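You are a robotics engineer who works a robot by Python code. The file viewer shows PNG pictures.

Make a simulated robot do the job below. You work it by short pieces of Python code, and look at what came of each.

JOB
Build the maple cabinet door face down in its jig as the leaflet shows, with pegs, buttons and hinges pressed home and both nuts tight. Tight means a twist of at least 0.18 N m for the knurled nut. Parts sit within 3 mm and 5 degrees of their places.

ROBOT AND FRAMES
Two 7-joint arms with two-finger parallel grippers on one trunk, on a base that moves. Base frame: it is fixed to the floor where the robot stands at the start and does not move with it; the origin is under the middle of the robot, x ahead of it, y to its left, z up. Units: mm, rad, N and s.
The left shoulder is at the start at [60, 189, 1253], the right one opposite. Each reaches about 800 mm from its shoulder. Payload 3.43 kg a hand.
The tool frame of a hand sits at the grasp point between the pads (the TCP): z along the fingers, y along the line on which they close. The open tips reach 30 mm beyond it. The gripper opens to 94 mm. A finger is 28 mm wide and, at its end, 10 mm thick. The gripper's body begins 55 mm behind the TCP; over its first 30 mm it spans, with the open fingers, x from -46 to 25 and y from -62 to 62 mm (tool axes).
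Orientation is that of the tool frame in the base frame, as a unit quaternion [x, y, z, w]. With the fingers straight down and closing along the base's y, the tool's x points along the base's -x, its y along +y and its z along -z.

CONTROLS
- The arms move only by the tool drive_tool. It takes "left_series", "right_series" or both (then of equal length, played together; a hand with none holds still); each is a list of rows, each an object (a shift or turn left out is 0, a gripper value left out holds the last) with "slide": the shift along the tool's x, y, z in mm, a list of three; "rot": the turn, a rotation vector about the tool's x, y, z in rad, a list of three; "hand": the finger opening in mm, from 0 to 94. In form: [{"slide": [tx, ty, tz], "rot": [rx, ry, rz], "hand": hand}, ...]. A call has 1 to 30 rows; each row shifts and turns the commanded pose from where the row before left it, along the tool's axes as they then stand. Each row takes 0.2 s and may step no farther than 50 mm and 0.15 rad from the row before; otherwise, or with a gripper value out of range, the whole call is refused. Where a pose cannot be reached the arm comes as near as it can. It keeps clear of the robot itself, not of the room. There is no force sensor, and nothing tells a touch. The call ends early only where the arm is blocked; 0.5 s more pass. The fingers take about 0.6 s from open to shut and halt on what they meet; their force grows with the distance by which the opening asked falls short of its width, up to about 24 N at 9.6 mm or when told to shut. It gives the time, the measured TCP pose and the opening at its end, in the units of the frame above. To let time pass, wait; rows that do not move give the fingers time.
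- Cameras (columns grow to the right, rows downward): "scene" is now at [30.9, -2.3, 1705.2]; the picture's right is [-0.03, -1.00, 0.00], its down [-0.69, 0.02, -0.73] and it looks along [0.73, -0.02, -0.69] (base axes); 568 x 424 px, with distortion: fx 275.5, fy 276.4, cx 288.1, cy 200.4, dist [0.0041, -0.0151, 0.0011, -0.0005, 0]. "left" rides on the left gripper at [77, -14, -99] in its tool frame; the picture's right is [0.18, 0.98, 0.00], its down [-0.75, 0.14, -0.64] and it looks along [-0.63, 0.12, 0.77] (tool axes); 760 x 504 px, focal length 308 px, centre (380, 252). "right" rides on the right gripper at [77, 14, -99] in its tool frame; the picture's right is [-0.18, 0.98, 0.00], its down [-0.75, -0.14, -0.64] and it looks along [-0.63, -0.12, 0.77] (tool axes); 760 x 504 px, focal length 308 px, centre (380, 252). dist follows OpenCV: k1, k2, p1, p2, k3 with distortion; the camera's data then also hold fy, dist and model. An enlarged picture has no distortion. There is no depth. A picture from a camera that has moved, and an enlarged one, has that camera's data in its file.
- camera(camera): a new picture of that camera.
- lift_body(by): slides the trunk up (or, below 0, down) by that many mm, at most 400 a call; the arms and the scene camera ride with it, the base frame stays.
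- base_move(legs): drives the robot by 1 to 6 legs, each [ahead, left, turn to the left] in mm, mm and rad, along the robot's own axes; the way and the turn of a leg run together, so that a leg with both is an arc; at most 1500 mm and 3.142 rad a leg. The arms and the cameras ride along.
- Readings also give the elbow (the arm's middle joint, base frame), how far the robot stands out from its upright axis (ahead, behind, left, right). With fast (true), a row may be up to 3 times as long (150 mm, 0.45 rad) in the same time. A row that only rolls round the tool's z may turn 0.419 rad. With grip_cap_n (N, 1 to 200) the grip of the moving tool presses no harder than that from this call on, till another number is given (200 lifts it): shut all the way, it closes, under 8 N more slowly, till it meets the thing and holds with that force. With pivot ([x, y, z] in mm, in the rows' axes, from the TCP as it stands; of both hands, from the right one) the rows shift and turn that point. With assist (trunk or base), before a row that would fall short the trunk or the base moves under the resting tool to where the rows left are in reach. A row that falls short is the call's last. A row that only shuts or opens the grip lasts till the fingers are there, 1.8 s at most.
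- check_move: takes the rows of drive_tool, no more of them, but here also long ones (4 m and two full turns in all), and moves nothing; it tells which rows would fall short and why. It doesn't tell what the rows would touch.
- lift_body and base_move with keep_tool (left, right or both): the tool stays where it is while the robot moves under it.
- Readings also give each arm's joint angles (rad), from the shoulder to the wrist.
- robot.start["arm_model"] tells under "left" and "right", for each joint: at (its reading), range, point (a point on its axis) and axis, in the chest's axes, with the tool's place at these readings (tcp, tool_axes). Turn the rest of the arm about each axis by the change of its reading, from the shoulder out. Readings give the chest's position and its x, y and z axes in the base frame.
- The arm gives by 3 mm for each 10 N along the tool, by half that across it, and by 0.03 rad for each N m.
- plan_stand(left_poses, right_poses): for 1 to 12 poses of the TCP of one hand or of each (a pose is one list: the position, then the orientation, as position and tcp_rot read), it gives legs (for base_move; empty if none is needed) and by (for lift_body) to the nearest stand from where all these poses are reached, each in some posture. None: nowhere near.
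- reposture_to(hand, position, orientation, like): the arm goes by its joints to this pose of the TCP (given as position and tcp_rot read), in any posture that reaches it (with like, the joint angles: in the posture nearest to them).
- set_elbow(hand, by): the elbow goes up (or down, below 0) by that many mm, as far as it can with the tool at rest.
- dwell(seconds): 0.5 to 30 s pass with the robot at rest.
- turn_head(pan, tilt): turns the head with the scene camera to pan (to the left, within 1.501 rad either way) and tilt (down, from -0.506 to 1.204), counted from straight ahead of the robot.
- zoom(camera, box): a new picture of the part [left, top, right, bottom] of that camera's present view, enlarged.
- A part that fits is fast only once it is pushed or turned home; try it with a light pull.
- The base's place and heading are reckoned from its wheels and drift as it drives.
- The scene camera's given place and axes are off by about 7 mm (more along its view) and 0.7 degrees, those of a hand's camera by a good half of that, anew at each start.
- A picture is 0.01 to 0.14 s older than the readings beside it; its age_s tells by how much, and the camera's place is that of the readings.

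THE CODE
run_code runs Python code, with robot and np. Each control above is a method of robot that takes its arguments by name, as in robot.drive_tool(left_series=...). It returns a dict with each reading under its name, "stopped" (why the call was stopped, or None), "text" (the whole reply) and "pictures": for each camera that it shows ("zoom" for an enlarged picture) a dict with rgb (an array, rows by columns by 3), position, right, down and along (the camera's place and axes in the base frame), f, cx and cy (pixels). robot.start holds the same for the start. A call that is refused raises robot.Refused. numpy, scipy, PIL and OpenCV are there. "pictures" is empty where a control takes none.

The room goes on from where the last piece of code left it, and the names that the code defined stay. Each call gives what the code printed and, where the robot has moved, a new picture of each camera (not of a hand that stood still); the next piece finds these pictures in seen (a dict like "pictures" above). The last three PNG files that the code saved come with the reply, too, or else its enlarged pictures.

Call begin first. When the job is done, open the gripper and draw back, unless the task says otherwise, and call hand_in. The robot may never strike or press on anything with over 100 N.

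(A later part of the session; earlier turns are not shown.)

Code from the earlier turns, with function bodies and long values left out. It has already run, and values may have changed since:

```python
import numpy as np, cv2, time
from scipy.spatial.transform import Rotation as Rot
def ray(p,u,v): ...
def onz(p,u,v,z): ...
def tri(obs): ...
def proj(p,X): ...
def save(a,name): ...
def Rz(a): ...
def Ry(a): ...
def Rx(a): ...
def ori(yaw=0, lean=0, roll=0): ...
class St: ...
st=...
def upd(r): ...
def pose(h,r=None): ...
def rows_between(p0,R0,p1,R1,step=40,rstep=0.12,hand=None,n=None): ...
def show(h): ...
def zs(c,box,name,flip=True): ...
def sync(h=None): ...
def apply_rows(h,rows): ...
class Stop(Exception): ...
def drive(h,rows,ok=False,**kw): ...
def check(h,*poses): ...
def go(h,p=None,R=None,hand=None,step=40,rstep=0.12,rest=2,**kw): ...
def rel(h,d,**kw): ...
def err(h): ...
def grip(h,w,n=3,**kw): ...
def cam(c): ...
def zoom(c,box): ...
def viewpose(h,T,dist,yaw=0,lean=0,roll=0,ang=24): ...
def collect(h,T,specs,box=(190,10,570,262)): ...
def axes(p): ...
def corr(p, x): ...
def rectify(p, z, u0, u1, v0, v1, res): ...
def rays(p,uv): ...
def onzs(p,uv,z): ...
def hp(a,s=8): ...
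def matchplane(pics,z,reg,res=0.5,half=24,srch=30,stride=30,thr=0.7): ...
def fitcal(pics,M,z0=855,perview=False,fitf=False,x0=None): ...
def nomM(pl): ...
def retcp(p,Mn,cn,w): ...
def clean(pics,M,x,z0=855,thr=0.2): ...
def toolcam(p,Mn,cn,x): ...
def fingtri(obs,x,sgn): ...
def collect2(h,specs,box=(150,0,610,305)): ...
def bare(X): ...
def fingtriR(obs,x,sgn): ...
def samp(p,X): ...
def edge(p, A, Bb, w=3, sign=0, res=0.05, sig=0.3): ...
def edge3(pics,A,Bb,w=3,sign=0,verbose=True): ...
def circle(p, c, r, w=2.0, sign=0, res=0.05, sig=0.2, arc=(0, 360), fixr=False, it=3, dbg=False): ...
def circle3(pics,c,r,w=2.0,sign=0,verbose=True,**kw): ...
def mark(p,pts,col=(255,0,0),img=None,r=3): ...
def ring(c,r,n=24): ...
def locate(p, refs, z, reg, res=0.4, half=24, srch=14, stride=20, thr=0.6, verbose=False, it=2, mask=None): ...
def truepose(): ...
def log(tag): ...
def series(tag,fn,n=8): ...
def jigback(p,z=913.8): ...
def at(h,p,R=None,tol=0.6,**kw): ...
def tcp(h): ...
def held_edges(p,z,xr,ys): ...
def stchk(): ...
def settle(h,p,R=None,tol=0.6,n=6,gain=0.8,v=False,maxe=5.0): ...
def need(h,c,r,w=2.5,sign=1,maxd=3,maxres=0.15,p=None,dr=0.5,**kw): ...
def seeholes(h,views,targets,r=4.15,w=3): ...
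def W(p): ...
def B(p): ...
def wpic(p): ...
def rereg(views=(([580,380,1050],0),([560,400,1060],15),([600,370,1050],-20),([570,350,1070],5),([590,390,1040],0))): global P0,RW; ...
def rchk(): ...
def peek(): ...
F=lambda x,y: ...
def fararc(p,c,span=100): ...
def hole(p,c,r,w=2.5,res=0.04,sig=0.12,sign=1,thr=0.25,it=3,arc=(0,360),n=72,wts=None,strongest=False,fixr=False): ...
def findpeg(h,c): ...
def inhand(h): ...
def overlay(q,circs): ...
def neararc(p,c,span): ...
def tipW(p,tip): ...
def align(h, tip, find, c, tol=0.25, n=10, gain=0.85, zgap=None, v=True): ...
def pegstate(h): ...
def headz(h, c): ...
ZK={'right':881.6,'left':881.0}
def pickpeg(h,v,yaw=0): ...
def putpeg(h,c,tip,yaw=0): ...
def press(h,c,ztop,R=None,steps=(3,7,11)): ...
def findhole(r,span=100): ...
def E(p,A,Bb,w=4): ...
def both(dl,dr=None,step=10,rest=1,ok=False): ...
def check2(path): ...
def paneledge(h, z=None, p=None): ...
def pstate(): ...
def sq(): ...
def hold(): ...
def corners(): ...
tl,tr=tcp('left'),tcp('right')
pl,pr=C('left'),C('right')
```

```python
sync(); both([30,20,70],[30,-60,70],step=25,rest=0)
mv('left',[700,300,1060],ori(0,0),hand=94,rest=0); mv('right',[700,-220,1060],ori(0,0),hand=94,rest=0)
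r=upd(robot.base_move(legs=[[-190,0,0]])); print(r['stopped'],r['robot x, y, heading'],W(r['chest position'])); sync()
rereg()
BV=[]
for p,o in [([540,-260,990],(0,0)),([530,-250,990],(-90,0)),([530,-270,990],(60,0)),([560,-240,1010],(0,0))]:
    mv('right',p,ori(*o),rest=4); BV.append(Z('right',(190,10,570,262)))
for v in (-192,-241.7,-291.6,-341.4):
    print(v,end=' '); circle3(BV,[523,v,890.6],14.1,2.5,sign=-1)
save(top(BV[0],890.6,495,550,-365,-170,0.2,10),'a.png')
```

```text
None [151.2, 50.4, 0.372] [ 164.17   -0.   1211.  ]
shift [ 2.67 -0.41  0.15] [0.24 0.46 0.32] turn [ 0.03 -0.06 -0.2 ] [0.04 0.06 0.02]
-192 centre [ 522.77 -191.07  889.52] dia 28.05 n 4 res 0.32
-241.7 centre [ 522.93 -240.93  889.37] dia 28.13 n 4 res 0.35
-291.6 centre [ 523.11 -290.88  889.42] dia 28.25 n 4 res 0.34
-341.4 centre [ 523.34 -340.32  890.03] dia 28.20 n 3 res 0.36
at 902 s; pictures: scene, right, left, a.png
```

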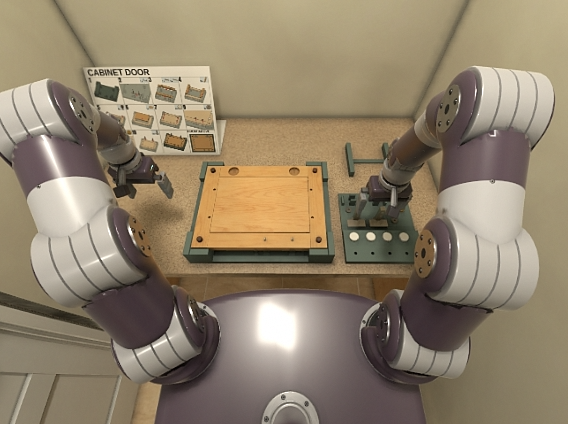

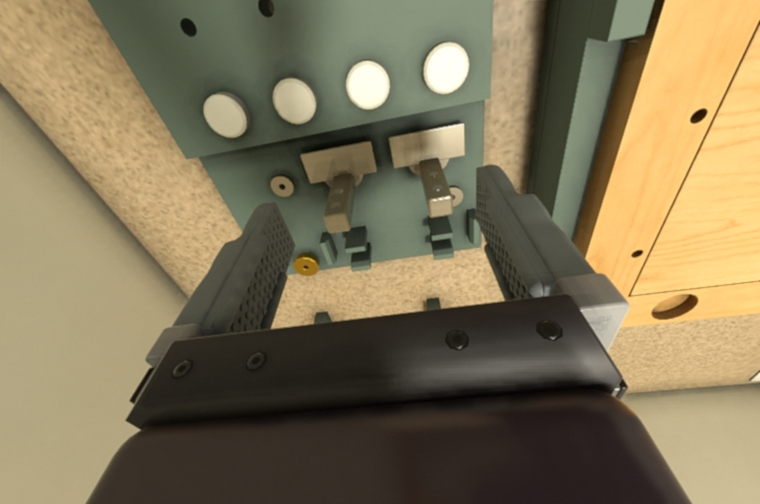

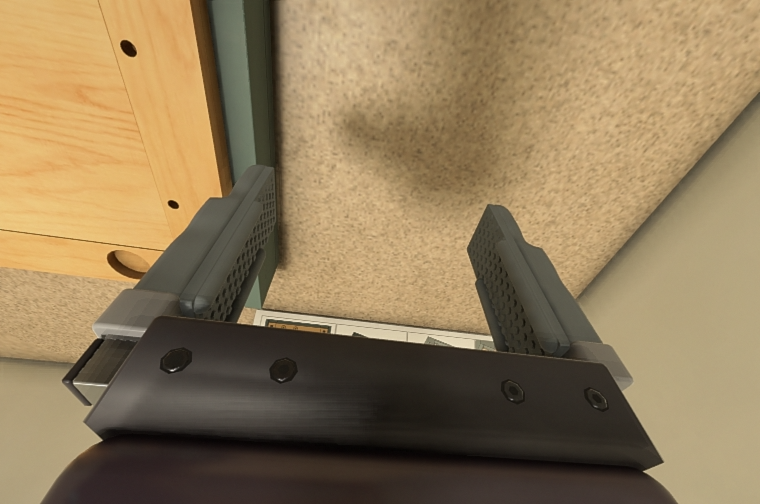

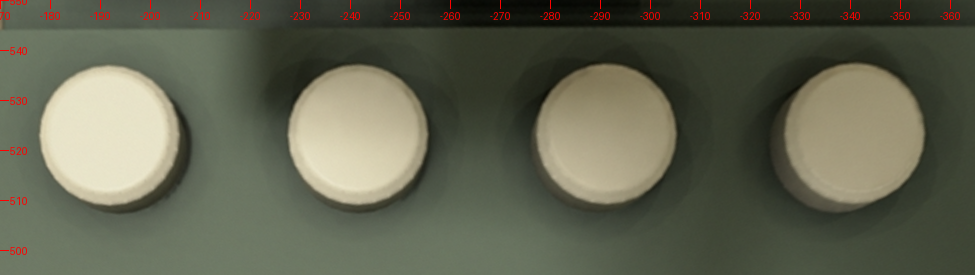

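```python
ZD=932.7; BOX=(170,0,590,278.5)
def mkref(h,c,r=4.03,z=1035):
    mv(h,[c[0]+5,c[1],z],ori(0,0),hand=94,rest=4); p=Z(h,BOX)
    e=hole(p,[c[0],c[1],ZD],r,w=3,thr=0.5); print('ref hole',e); return p,e[0]
def track(h,ref,c,verbose=False):
    p=Z(h,BOX); reg=(c[0]-75,c[0]+50,c[1]-75,c[1]+75)
    return locate2(p,ref,ZD,reg,verbose=verbose)
def hp2(a,s1,s2):
    a=np.log(a.astype(np.float32)+5); g=a[...,2]-0.6*a[...,0]      # grain shows in blue, shadows in all
    return cv2.GaussianBlur(g,(0,0),s1)-cv2.GaussianBlur(g,(0,0),s2)
def woodmask(im):
    a=im.astype(np.float32)+1; return (a[...,0]/a[...,2]>1.6)&(a[...,0]>60)&(a[...,0]/a[...,1]>1.15)
def locate2(p,ref,z,reg,res=0.25,verbose=False):
    # dense alignment of the wood's grain and seams, 6 degrees of freedom with weak priors
    ri,ruv=rectify(ref,z,*reg,res); inb=lambda uv:(uv[...,0]>2)&(uv[...,0]<757)&(uv[...,1]>2)&(uv[...,1]<501)
    t0,R0=p['tcp']; mk=lambda x:withtcp(p,t0+x[:3],Rot.from_rotvec(np.radians(x[3:])).as_matrix()@R0)
    us=np.arange(reg[1],reg[0],-res); vs=np.arange(reg[3],reg[2],-res); U,V=np.meshgrid(us,vs,indexing='ij')
    ker=np.ones((25,25),np.uint8); mr=cv2.erode((inb(ruv)&cv2.morphologyEx(woodmask(ri).astype(np.uint8),cv2.MORPH_CLOSE,np.ones((15,15),np.uint8)).astype(bool)).astype(np.uint8),ker)
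    x=np.zeros(6)
    for s1,s2,its in ((5,14,4),(2.5,10,3),(1.5,8,3)):
        G=hp2(ri,s1,s2)
        for it in range(its):
            q=mk(x); im,uv=rectify(q,z,*reg,res); g=hp2(im,s1,s2)
            m=(cv2.erode((inb(uv)&cv2.morphologyEx(woodmask(im).astype(np.uint8),cv2.MORPH_CLOSE,np.ones((15,15),np.uint8)).astype(bool)).astype(np.uint8),ker)&mr).astype(bool)
            m[::2]=False; m[:,::2]=False
            gy,gx=np.gradient(0.5*(g+G)); gu,gv=-gy[m]/res,-gx[m]/res
            X=np.stack([U[m],V[m],np.full(m.sum(),z)],1); uv0=proj(q,X); J=[]
            for k in range(6):
                d=np.zeros(6); d[k]=0.01; D=(onzs(mk(x+d),uv0,z)-X)/0.01; J.append(gu*D[:,0]+gv*D[:,1])
            J=np.stack(J,1); a=(g[m]@G[m])/(G[m]@G[m]); r=g[m]-np.clip(a,0.6,1.4)*G[m]; sd=1.48*np.median(np.abs(r)); w=1/(1+(r/(2.5*sd))**2)/(sd*sd)/(s1*s1*8)
            P=np.diag(1/np.array([.6,.6,.45,.07,.07,.07])**2); A=J.T@(J*w[:,None])+P
            x=x+np.linalg.solve(A,J.T@(w*r)-P@x)
    cc=np.corrcoef(g[m],G[m])[0,1]
    if verbose: print('  track corr',x,'cc %.2f n %d'%(cc,m.sum()))
    q=mk(x); q['cc']=cc; return q
REF={}
REF['RB']=mkref('right',[663,-64.5]); 
ref,c=REF['RB']
for p in ([663,-64.5,1000],[664,-65,985],[662,-63,980]):
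    mv('right',p,ori(0,0),hand=28,rest=4); raw=Z('right',BOX); q=locate2(raw,ref,ZD,(c[0]-75,c[0]+50,c[1]-75,c[1]+75),verbose=True)
    print('hole raw',hole(raw,c,4.03,thr=0.6,fixr=True)[0]-c,'tracked',hole(q,c,4.03,thr=0.6,fixr=True)[0]-c)
save(np.hstack([top(ref,ZD,c[0]-75,c[0]+50,c[1]-75,c[1]+75,0.25),top(q,ZD,c[0]-75,c[0]+50,c[1]-75,c[1]+75,0.25)]),'a.png')
```

```text
ref hole (array([662.52, -63.35, 932.7 ]), 3.8575611907733856, 0.014752013959204113)
  track corr [ 0.25  0.74 -0.24 -0.07  0.02 -0.1 ] cc 0.88 n 47219
hole raw [ 0.31 -0.73  0.  ] tracked [ 0.45 -0.04  0.  ]
  track corr [-0.34  0.34  0.19 -0.14 -0.04 -0.21] cc 0.87 n 43549
hole raw [ 0.61 -0.23  0.  ] tracked [ 0.41 -0.03  0.  ]
  track corr [-0.41  0.74 -0.28 -0.17 -0.02 -0.19] cc 0.88 n 42057
hole raw [ 0.91 -0.64  0.  ] tracked [ 0.38 -0.03  0.  ]
at 908 s; pictures: scene, right, a.png
```

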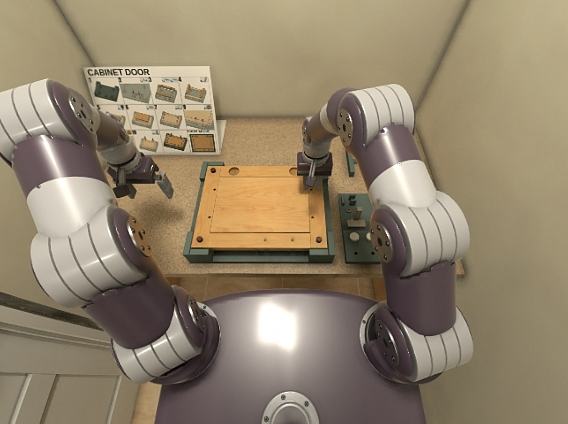

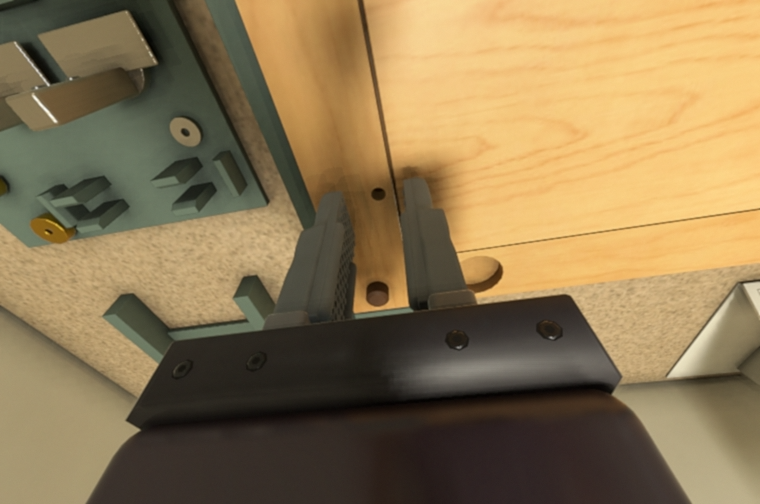

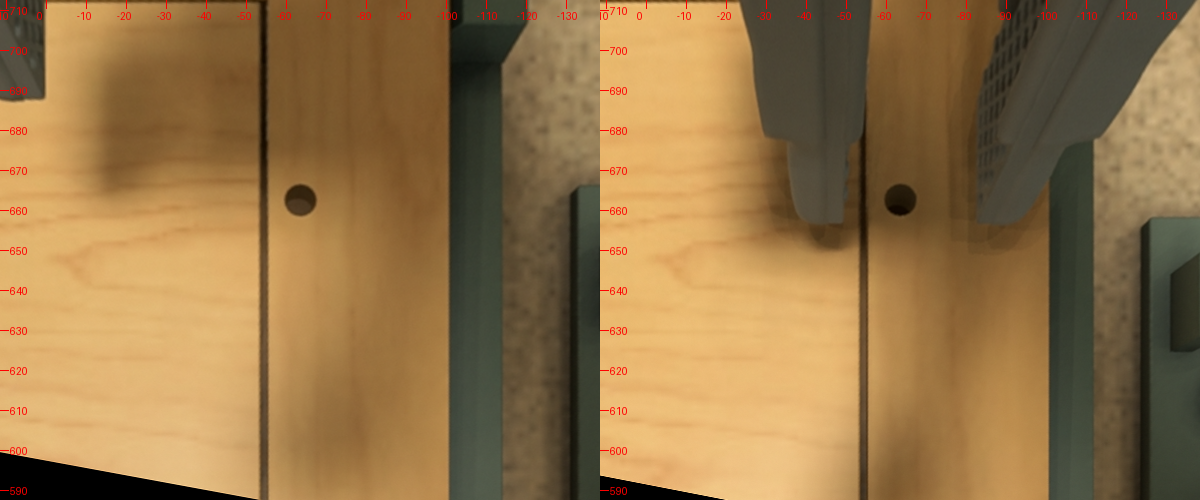

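```python
def mkref(h,c,r=3.95,z=984):
    at(h,[c[0],c[1],z],ori(0,0),hand=70,tol=1.5); robot.dwell(seconds=0.5); upd(robot.dwell(seconds=0.5)); p=Z(h,BOX)
    e=hole(p,[c[0],c[1],ZD],r,w=3,thr=0.6); print('ref hole',e)
    if e[2]>0.12 or abs(e[1]-r)>0.3: raise Stop('ref')
    return p,e[0]
REF['RB']=mkref('right',[663,-63.6]); REF['RF']=mkref('right',[562.5,-63.8])
def findbtn(h,c):
    p=Zat(h,c,75); return need(h,c,14.05,w=3,p=p,sign=-1,arc=fararc(p,c,80),maxres=0.25,dr=0.7,thr=0.4,strongest=True)
def pickbtn(h,v,yaw=0):
    R=ori(yaw,0); c=np.array([523,v,ZK[h]+8.3])
    mv(h,[c[0],c[1],1005],R,hand=40,rest=0)
    at(h,[c[0],c[1],945],R,step=20,tol=1.2)
    c=findbtn(h,c); print('button at',c,st.lastfit[1:])
    at(h,[c[0],c[1],ZK[h]+43],R,step=8,tol=0.7)
    t=tcp(h); rel(h,[0,0,ZK[h]+32.4-t[2]],step=6,rest=0)
    grip(h,0,n=0); g=st.last[h+'_finger_gap']; t=tcp(h); print('grip at',t,'gap',g)
    if not 24<g<29: raise Stop('no button')
    rel(h,[0,0,20],step=5,rest=0); rel(h,[0,0,75],step=30,rest=1)
    zf=t[2]-ZK[h]; q=intool(Z(h,(305,155,455,254.5)))
    a=hole(q,[0,0,zf],14,w=3.5,arc=neararc(q,[0,0],45),sign=0,strongest=True,fixr=True)
    b=hole(q,[0,0,zf-8.3],14,w=3.5,arc=fararc(q,[0,0],45),sign=0,strongest=True,fixr=True)
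    print('foot',a,'top',b); st.q=overlay(q,[(a[0],14),(b[0],14)])
    return a[0],b[0]
mv('right',[540,-120,1010],rest=0)
fa,fb=pickbtn('right',-340.6,yaw=0); save(st.q,'a.png')
```

```text
ref hole (array([662.86, -64.3 , 932.7 ]), 3.8334852157250414, 0.03035360636016815)
ref hole (array([562.7 , -63.42, 932.7 ]), 3.8463703102275453, 0.021969005594810298)
button at [ 522.99 -341.4   889.9 ] (13.968870865600026, 0.023187854066945235)
grip at [ 521.84 -340.56  913.82] gap 26.5
foot (array([-1.23, -0.23, 32.22]), 14.0, 0.02047632821075318) top (array([-0.97, -0.08, 23.92]), 14.0, 0.05642770334926084)
at 927 s; pictures: scene, right, a.png
```

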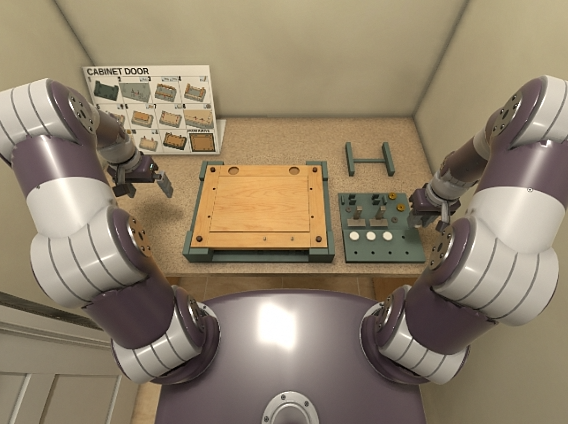

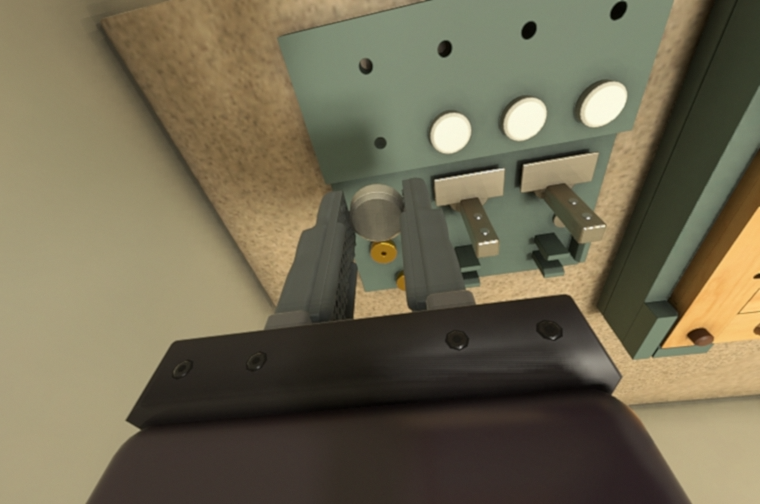

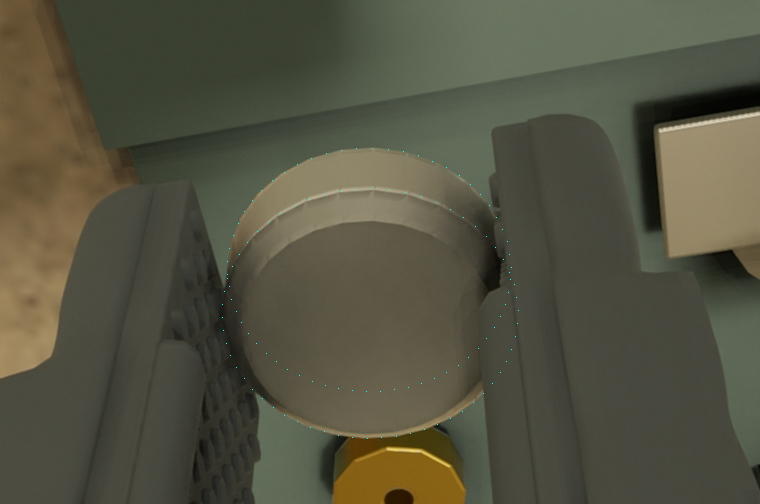

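```python
print(need('right',[523,-341,ZK['right']],4.0,w=3,dr=1.0),st.lastfit)
mv('right',[540,-200,1040],ori(0,0),rest=0); mv('right',[580,-20,1050],ori(0,0),rest=2)
mv('left',[580,250,1080],ori(-90,0),rest=0); mv('left',[594,150,1020],ori(-90,35),step=20,rest=4)
tR,RR_=C('right')['tcp']
s1=Zat('left',tR+[0,0,-35],64); save(flip(s1),'a.png'); show('left'); print(tR,s1['position'],s1['f'])
mv('left',[560,280,1080],ori(-90,0),step=25,rest=0); mv('left',[520,340,1080],ori(0,0),rest=0)
```

```text
[ 523.15 -340.89  881.6 ] (array([ 523.15, -340.89,  881.6 ]), 4.631274350452452, 0.016516239892697904)
left p [ 591.37  151.01 1020.5 ] yaw/lean/roll [-89.51  35.09  -0.03] gap 94.0 q [0.201, 0.412, 0.597, 1.634, 0.85, 0.843, -2.461] elb [ 432.  234. 1413.] t 935.5
[ 579.51  -20.13 1048.82] [ 575.81  268.28 1052.  ] 1829.1
at 941 s; pictures: scene, right, left, a.png
```

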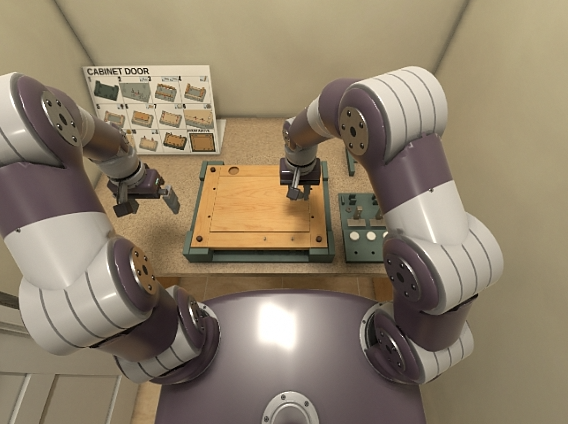

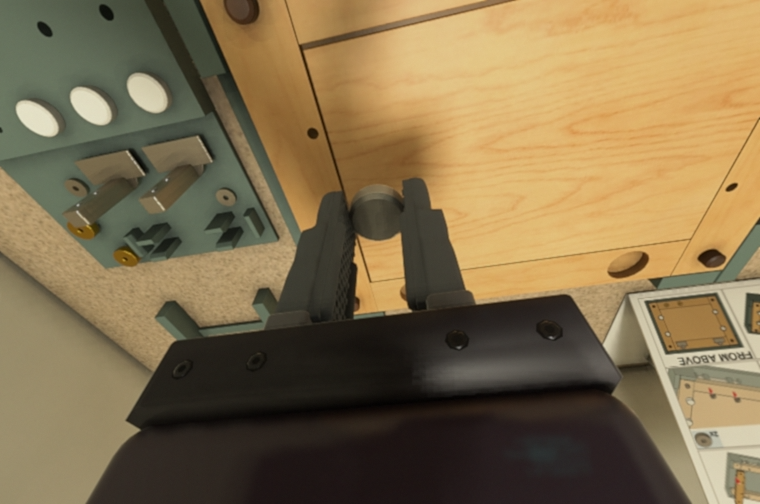

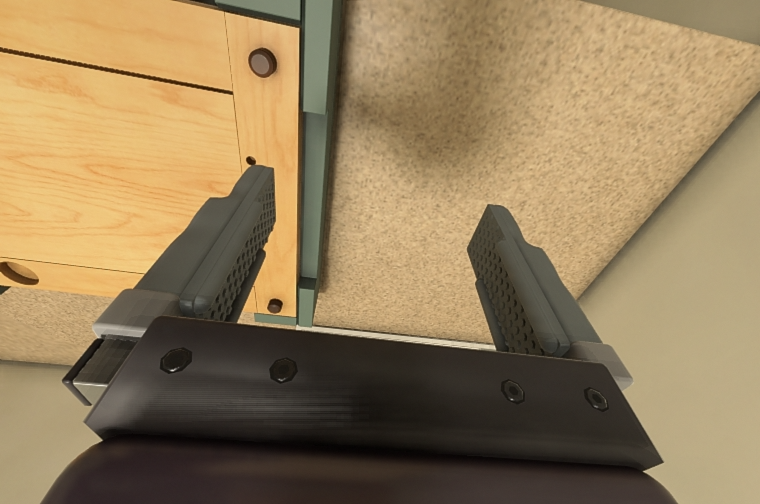

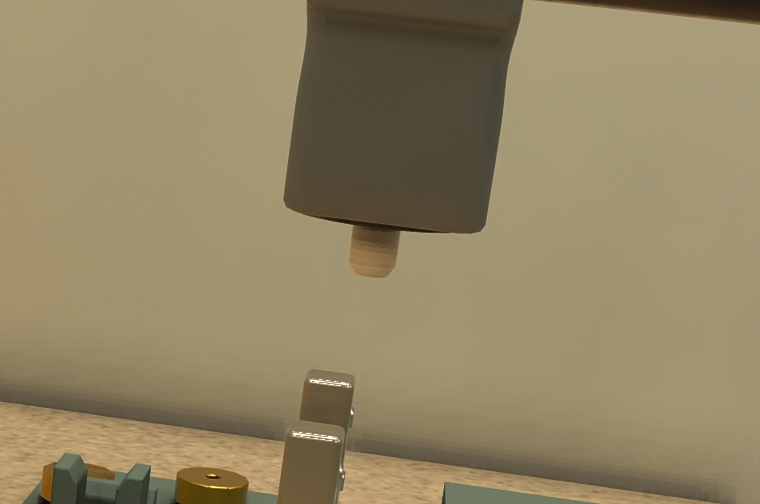

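```python
def trk(h,ref,c):
    q=locate2(Z(h,BOX),ref,ZD,(c[0]-75,c[0]+50,c[1]-75,c[1]+75))
    if q['cc']<0.5: save(q['rgb'],'fail.png'); raise Stop('tracking lost %.2f'%q['cc'])
    return q
def align2(h,tip,ref,c,zgap,tol=0.3,n=12,gain=0.8,zt=None):
    c=np.array(c,float)
    for k in range(n+1):
        q=trk(h,ref,c); e=c-tipW(q,tip); ez=e[2]+zgap
        print('  off',e[:2],'tip above by %.1f cc %.2f'%(-e[2],q['cc']))
        if (np.hypot(e[0],e[1])<tol+0.02*k and abs(ez)<1.0) or k==n: break
        if np.hypot(e[0],e[1])>4: raise Stop('too far')
        d=np.array([gain*e[0],gain*e[1],gain*ez if abs(ez)>0.5 else 0]); R=q['tcp'][1]
        drive(h,[{'slide':[float(x) for x in R.T@d]},{}])
    st.cmd[h]=(q['tcp'][0],st.cmd[h][1]); return e
def putbtn(h,key,foot):
    ref,c=REF[key]; R=ori(0,0); tip=np.array([foot[0],foot[1],foot[2]+9]); T=c-R@tip
    mv(h,[T[0],T[1],1010],R,rest=0); at(h,T+[0,0,7],R,step=10,tol=1.5)
    e=align2(h,tip,ref,c,3.5)
    if np.hypot(*e[:2])>0.6: raise Stop('not lined up')
    def stt():
        q=trk(h,ref,c); w=tipW(q,tip); lag=q['tcp'][0][2]-st.cmd[h][0][2]; print('  depth %.1f lag %.1f off'%(ZD-w[2],lag),(w-c)[:2]); return ZD-w[2],lag
    rel(h,[0,0,e[2]-4.5],rest=1); d,lag=stt()
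    if d<1.2: rel(h,[0,0,8],rest=1); raise Stop('did not enter')
    rel(h,[0,0,-4],rest=1); d,lag=stt()
    rel(h,[0,0,-4],step=2,rest=1); d,lag=stt()
    if d<5: raise Stop('stuck')
    rel(h,[0,0,max(lag-1,0)],rest=0); grip(h,42,n=1); rel(h,[0,0,26],step=8,rest=0)
    return c
c=putbtn('right','RB',(fa+fb)/2*[1,1,0]+[0,0,fa[2]])
press('right',c,943)
grip('right',50,n=3); p=Zat('right',c+[0,0,5],75); save(flip(p),'a.png')
```

```text
off [-1.37  1.31] tip above by 6.7 cc 0.82
  off [0.16 0.73] tip above by 5.5 cc 0.73
  off [1.02 0.3 ] tip above by 3.6 cc 0.69
  off [0.28 0.57] tip above by 2.7 cc 0.69
  off [ 0.24 -0.21] tip above by 4.1 cc 0.72
  depth 4.7 lag -0.2 off [-0.75 -0.14]
  depth 8.3 lag 0.2 off [-0.52  0.21]
  depth 8.2 lag 4.3 off [-0.45  0.19]
  cmd 940.0 top at 943.3 [663.43 -64.63]
  cmd 936.0 top at 943.2 [663.41 -64.69]
  cmd 932.0 top at 943.3 [663.39 -64.87]
at 962 s; pictures: scene, right, a.png
```

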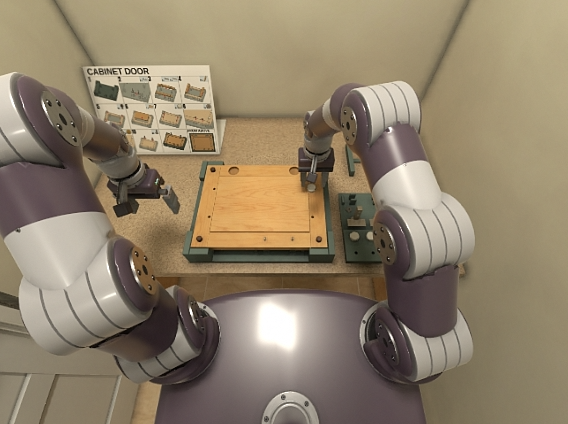

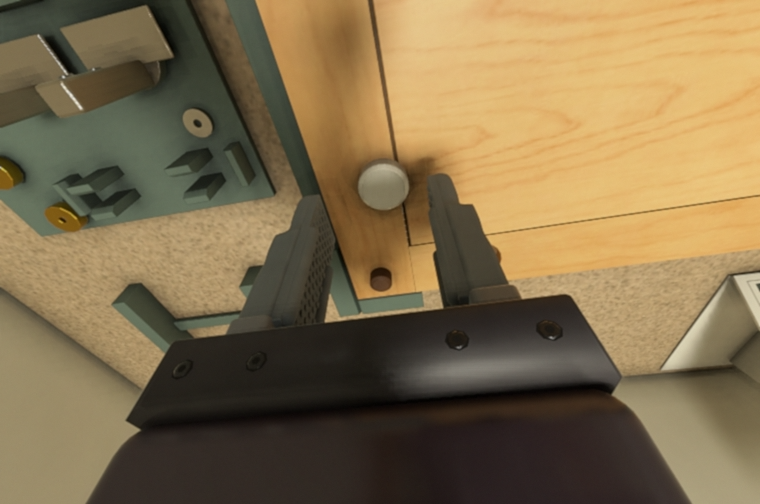

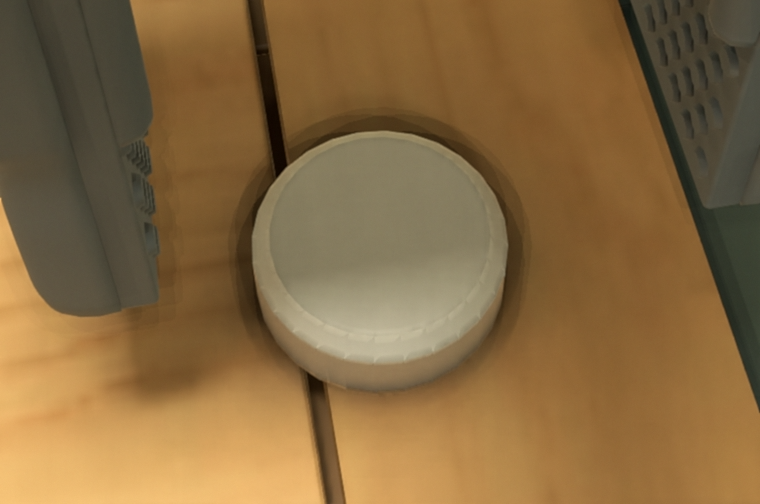

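```python
mv('right',[600,-120,1010],rest=0)
fa,fb=pickbtn('right',-290.9,yaw=0); save(st.q,'b.png')
c=putbtn('right','RF',(fa+fb)/2*[1,1,0]+[0,0,fa[2]])
press('right',c,943)
grip('right',50,n=3); p=Zat('right',c+[0,0,5],75); save(flip(p),'a.png')
```

```text
button at [ 523.24 -291.32  889.9 ] (14.005601044043788, 0.02294425829422231)
grip at [ 524.29 -291.01  912.98] gap 26.9
foot (array([ 1.06, -0.18, 31.38]), 14.0, 0.021961956108867753) top (array([ 1.99, -0.46, 23.08]), 14.0, 0.05964752937215856)
  off [ 0.84 -0.78] tip above by 6.9 cc 0.94
  off [-0.14 -0.63] tip above by 4.2 cc 0.94
  off [ 0.24 -0.09] tip above by 3.5 cc 0.94
  depth 4.9 lag -0.4 off [-0.28 -0.9 ]
  depth 8.5 lag -0.0 off [-0.12 -0.72]
  depth 8.6 lag 3.9 off [-0.6  -0.22]
  cmd 940.0 top at 943.7 [562.39 -61.72]
  cmd 936.0 top at 943.7 [562.38 -61.71]
  cmd 932.0 top at 943.0 [562.44 -61.59]
at 998 s; pictures: scene, right, b.png, a.png
```

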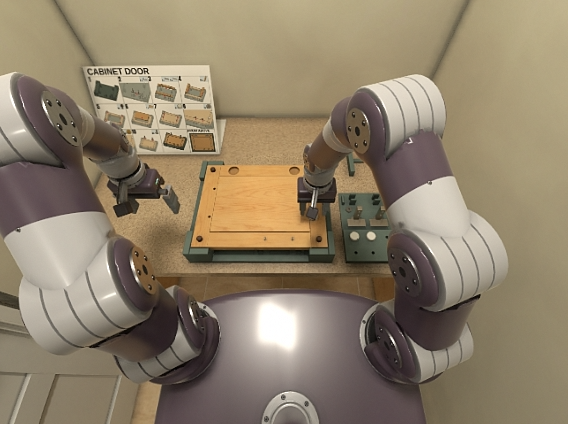

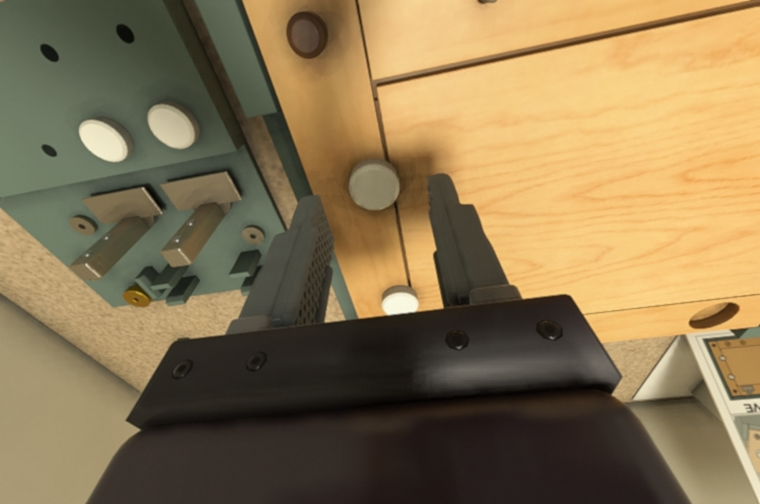

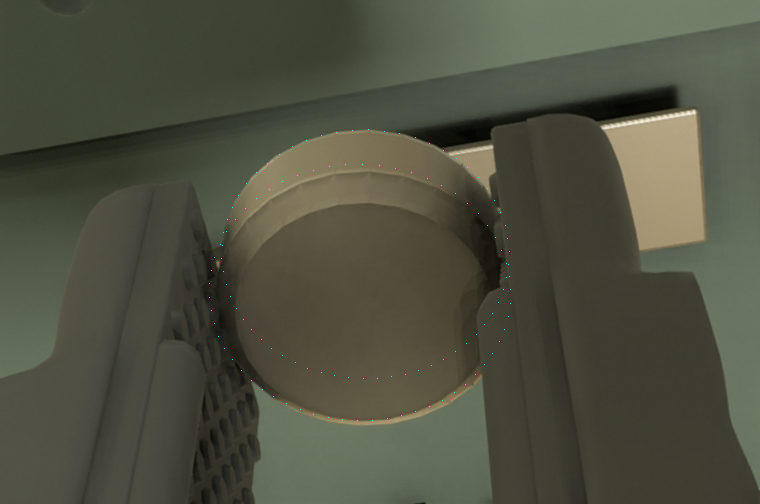

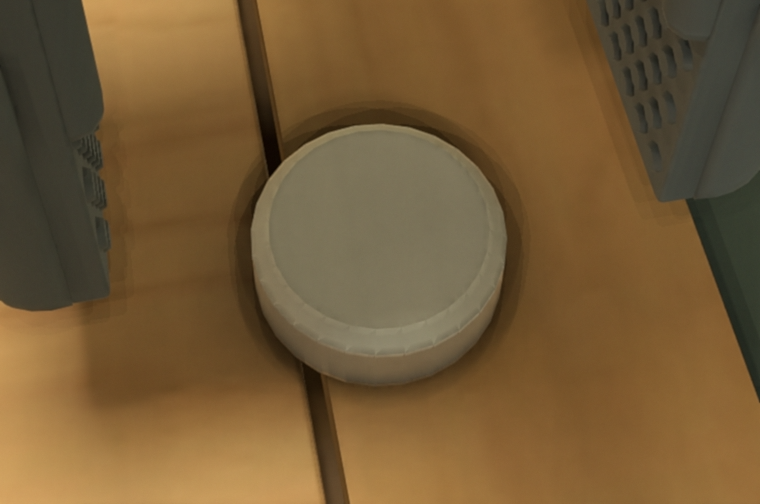

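```python
mv('right',[560,-120,1050],rest=0); mv('right',[650,-370,1085],ori(0,0),rest=0)
mv('left',[563,243,1020],ori(0,0),rest=0)
REF['LF']=mkref('left',[563,243],r=4.0); REF['LB']=mkref('left',[663.5,243.3],r=4.0)
mv('left',[640,200,1020],rest=0); mv('left',[530,-100,1010],ori(-45,0),hand=40,rest=0)
print(check('left',([523,-241,1000],ori(-45,0)),([523,-241,913],ori(-45,0))))
```

```text
ref hole (array([563.73, 243.4 , 932.7 ]), 4.01637943651709, 0.025486605009933605)
ref hole (array([663.4 , 242.34, 932.7 ]), 4.011853357518166, 0.01875612810846583)
every row is in reach
at 1016 s; pictures: scene, right, left, 1921_zoom.png, 1932_zoom.png
```

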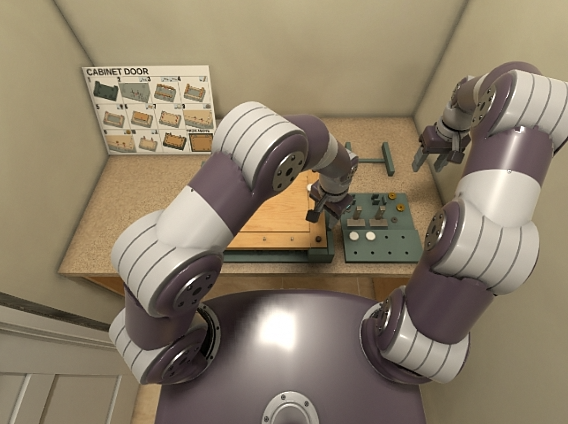

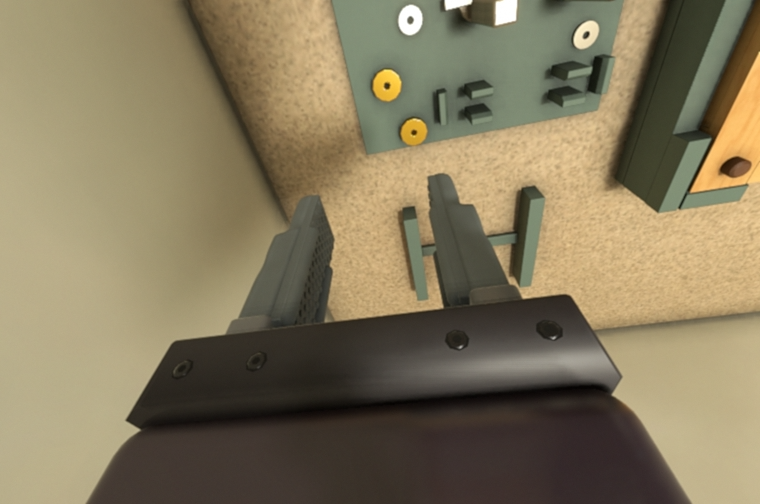

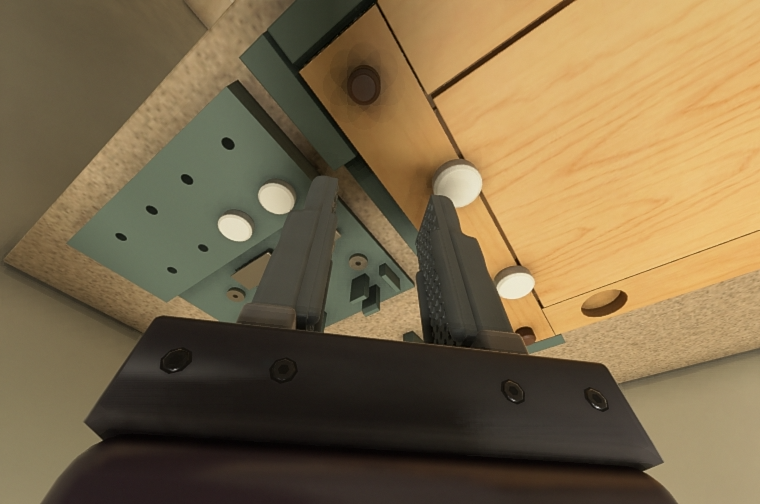

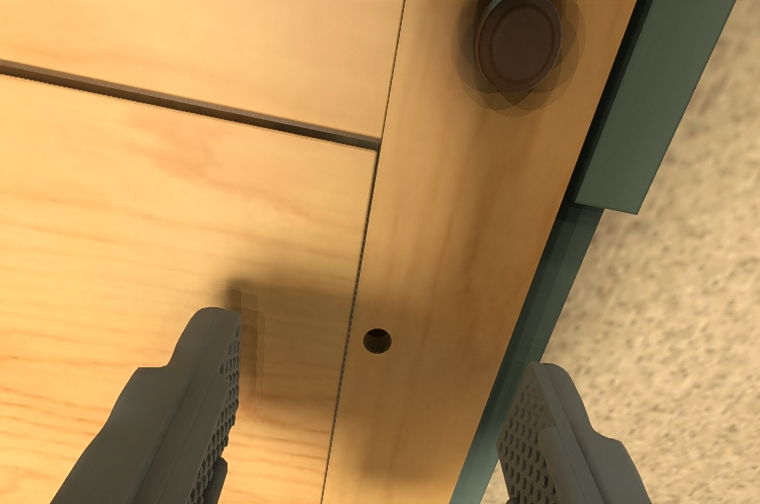

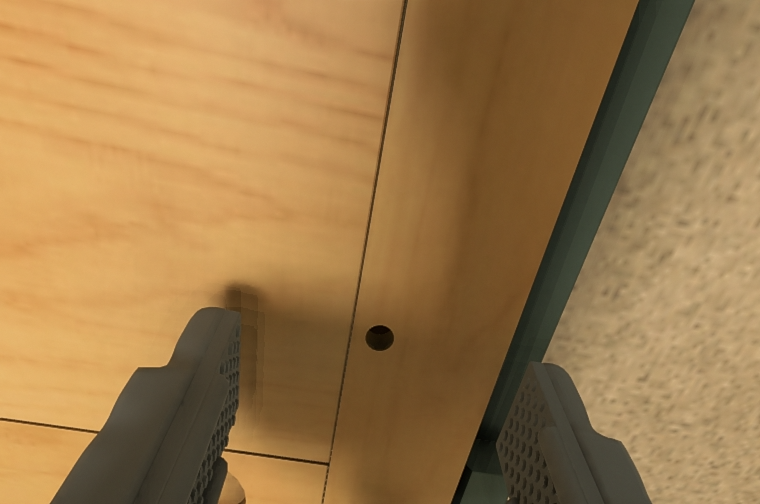

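```python
def pickbtn(h,v,yaw=0,zup=996):
    R=ori(yaw,0); c=np.array([523,v,ZK[h]+8.3])
    mv(h,[c[0],c[1],zup],R,hand=40,rest=0)
    at(h,[c[0],c[1],945],R,step=20,tol=1.2)
    c=findbtn(h,c); print('button at',c,st.lastfit[1:])
    at(h,[c[0],c[1],ZK[h]+43],R,step=8,tol=0.7)
    t=tcp(h); rel(h,[0,0,ZK[h]+32.4-t[2]],step=6,rest=0)
    grip(h,0,n=0); g=st.last[h+'_finger_gap']; t=tcp(h); print('grip at',t,'gap',g)
    if not 24<g<29: raise Stop('no button')
    rel(h,[0,0,20],step=5,rest=0); rel(h,[0,0,zup-t[2]-20],step=30,rest=1)
    zf=t[2]-ZK[h]; q=intool(Z(h,(305,155,455,254.5)))
    a=hole(q,[0,0,zf],14,w=3.5,arc=neararc(q,[0,0],45),sign=0,strongest=True,fixr=True)
    b=hole(q,[0,0,zf-8.3],14,w=3.5,arc=fararc(q,[0,0],45),sign=0,strongest=True,fixr=True)
    print('foot',a,'top',b); st.q=overlay(q,[(a[0],14),(b[0],14)])
    if np.linalg.norm(a[0][:2]-b[0][:2])>1.3: save(st.q,'fail.png'); raise Stop('in-hand fits differ')
    return a[0],b[0]
fa,fb=pickbtn('left',-241.2,yaw=-45); save(st.q,'b.png')
mv('left',[540,-140,1015],rest=0); mv('left',[620,150,1015],ori(-10,0),rest=0)
c=putbtn('left','LB',(0.7*fa+0.3*fb)*[1,1,0]+[0,0,fa[2]])
press('left',c,943)
grip('left',50,n=3); p=Zat('left',c+[0,0,5],75); save(flip(p),'a.png')
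```

```text
button at [ 522.58 -240.71  889.9 ] (14.07020754945807, 0.021940205376820288)
grip at [ 523.12 -240.    914.37] gap 26.3
foot (array([-0.27,  0.07, 32.77]), 14.0, 0.018375567555768413) top (array([-0.  ,  0.83, 24.47]), 14.0, 0.15809325587848555)
  off [-0.21  1.17] tip above by 8.0 cc 0.82
  off [-0.17 -0.34] tip above by 5.2 cc 0.67
  off [-0.01  0.04] tip above by 3.8 cc 0.63
  depth 5.7 lag -1.2 off [-1.33 -0.22]
  depth 7.5 lag 1.0 off [-0.95  0.12]
  depth 7.7 lag 4.8 off [-0.9   0.16]
  cmd 940.0 top at 943.4 [663.08 242.21]
  cmd 936.0 top at 942.9 [662.75 242.21]
  cmd 932.0 top at 942.9 [662.81 242.17]
at 1047 s; pictures: scene, left, b.png, a.png
```

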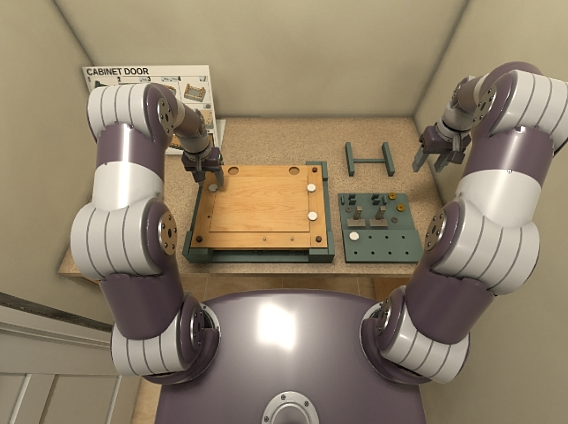

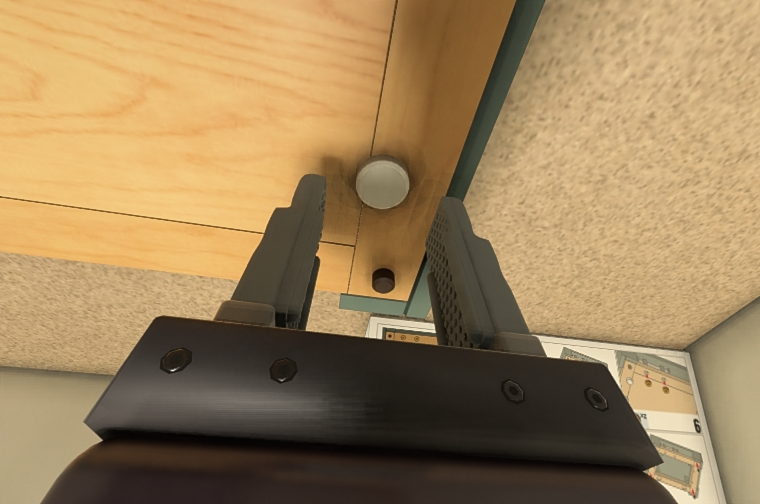

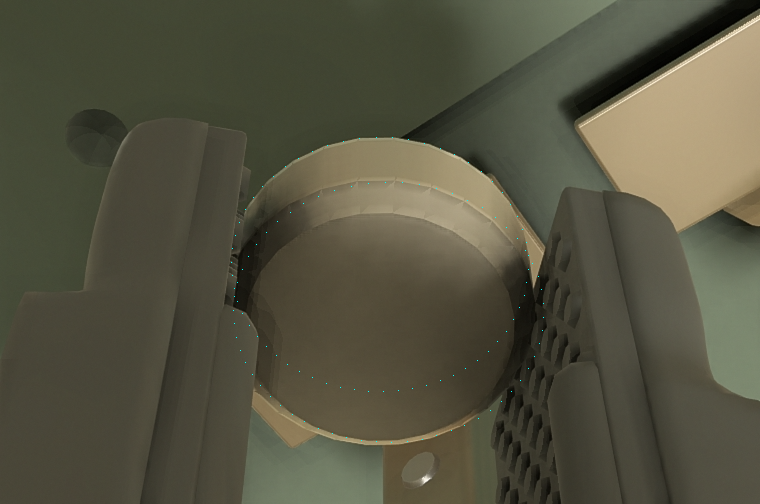

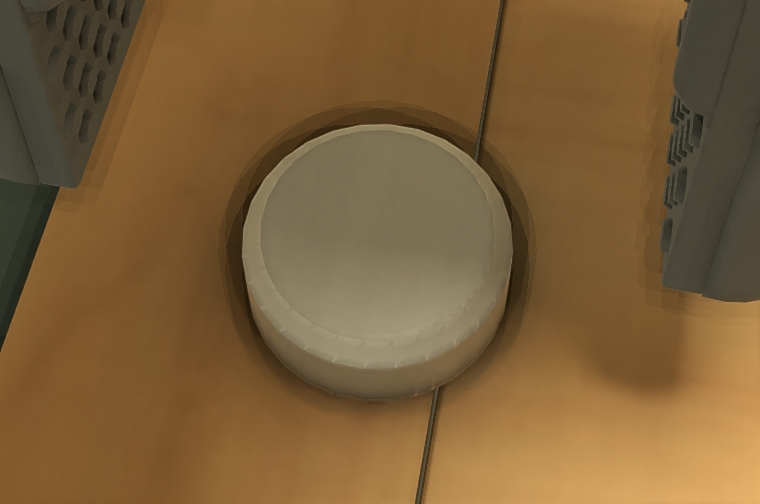

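```python
ZK['left']=ZK['right']=880.9
def findbtn(h,c):
    c=np.array([c[0],c[1],889.9]); p=Zat(h,c,75); return need(h,c,14.05,w=3,p=p,sign=-1,arc=fararc(p,c,80),maxres=0.25,dr=0.7,thr=0.4,strongest=True)
mv('left',[640,200,1020],rest=0); mv('left',[530,-100,1010],ori(-45,0),hand=40,rest=0)
fa,fb=pickbtn('left',-191.2,yaw=-45); save(st.q,'b.png')
mv('left',[540,-140,1015],rest=0); mv('left',[570,150,1015],ori(-10,0),rest=0)
c=putbtn('left','LF',fa)
press('left',c,943)
grip('left',50,n=3); p=Zat('left',c+[0,0,5],75); save(flip(p),'a.png')
```

```text
button at [ 522.24 -190.18  889.9 ] (14.079604758961885, 0.023949541866336688)
grip at [ 521.19 -188.97  912.78] gap 26.8
foot (array([-1.66,  0.02, 31.88]), 14.0, 0.02027273079312586) top (array([-1.27,  0.34, 23.58]), 14.0, 0.07156768145379289)
  off [-1.18 -1.61] tip above by 8.8 cc 0.95
  off [-0.2  -0.15] tip above by 5.8 cc 0.96
  off [0.9  0.19] tip above by 1.9 cc 0.93
  off [-0.05 -0.27] tip above by 4.4 cc 0.95
  depth 6.6 lag -2.1 off [0.03 0.39]
  depth 8.8 lag -0.3 off [0.04 0.06]
  depth 8.8 lag 3.7 off [0.06 0.08]
  cmd 940.0 top at 942.6 [564.32 242.89]
  cmd 936.0 top at 942.5 [564.29 242.9 ]
  cmd 932.0 top at 942.6 [564.42 242.58]
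at 1085 s; pictures: scene, left, b.png, a.png
```

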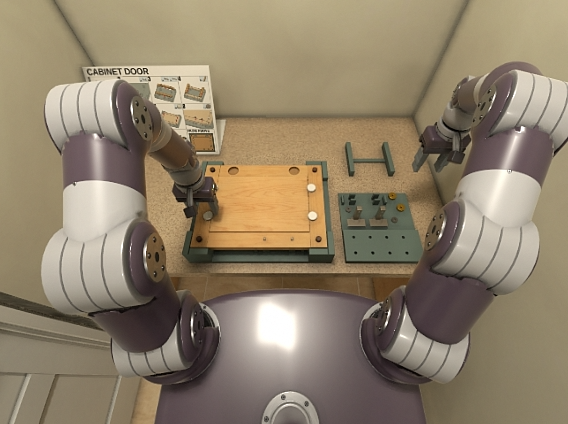

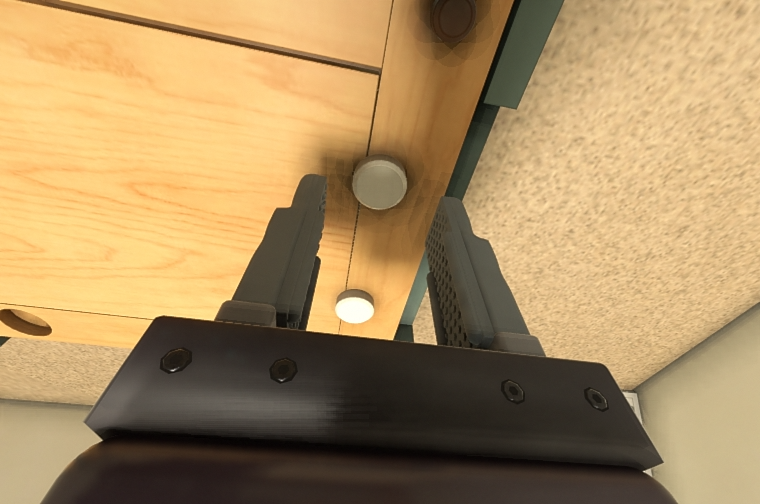

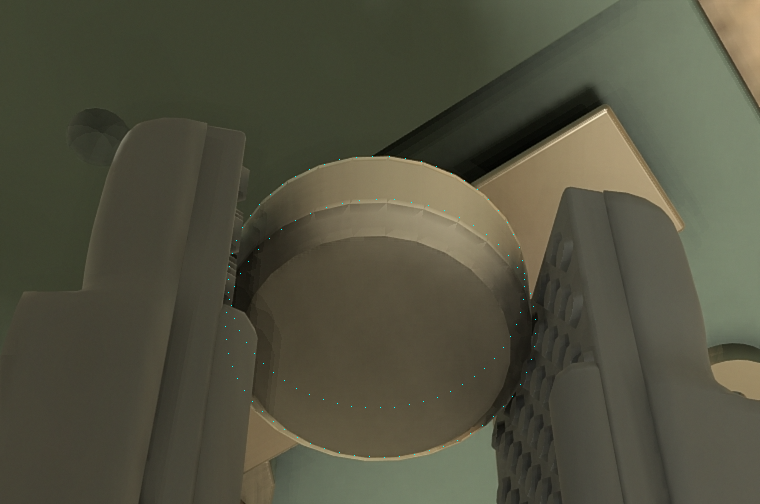

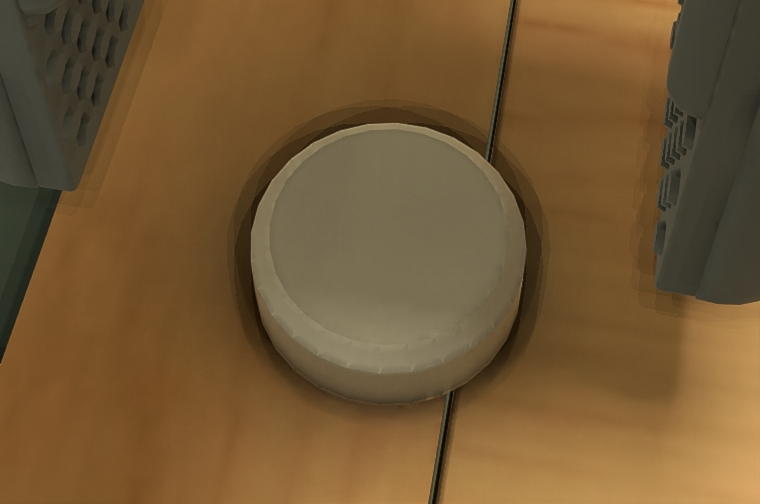

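```python
mv('left',[540,250,1060],rest=0); mv('left',[500,380,1080],ori(0,0),hand=94,rest=0)
mv('right',[600,-200,1060],ori(0,0),hand=70,rest=0)
def trk(h,ref,c,reg=(-30,70,-75,75),cmin=0.45):
    q=locate2(Z(h,BOX),ref,ZD,(c[0]+reg[0],c[0]+reg[1],c[1]+reg[2],c[1]+reg[3]))
    if q['cc']<cmin: save(q['rgb'],'fail.png'); raise Stop('tracking lost %.2f'%q['cc'])
    return q
def retool(p,q): return withtcp(p,*q['tcp'])
ims=[]; SV={}
for key,v in (('SR',-6.3),('SL',71)):
    at('right',[490.5,v,990],ori(0,0),tol=1.5); upd(robot.dwell(seconds=0.6)); ref=Z('right',BOX); za=retool(Zat('right',[490.5,v,942],64),ref)
    at('right',[545,v-14,1000],ori(0,0),tol=1.5); upd(robot.dwell(seconds=0.6)); q=trk('right',ref,[490.5,v]); print(q['cc']); zb=retool(Zat('right',[490.5,v,942],64),q)
    SV[key]=(ref,za,zb); ims.append(np.hstack([top(z,946,478,502,v-12,v+12,0.05,2) for z in (za,zb)]))
save(np.vstack(ims),'a.png'); save(SV['SL'][0]['rgb'],'b.png')
```

```text
0.921296459246734
0.8731892134475319
at 1110 s; pictures: scene, right, left, a.png, b.png
```

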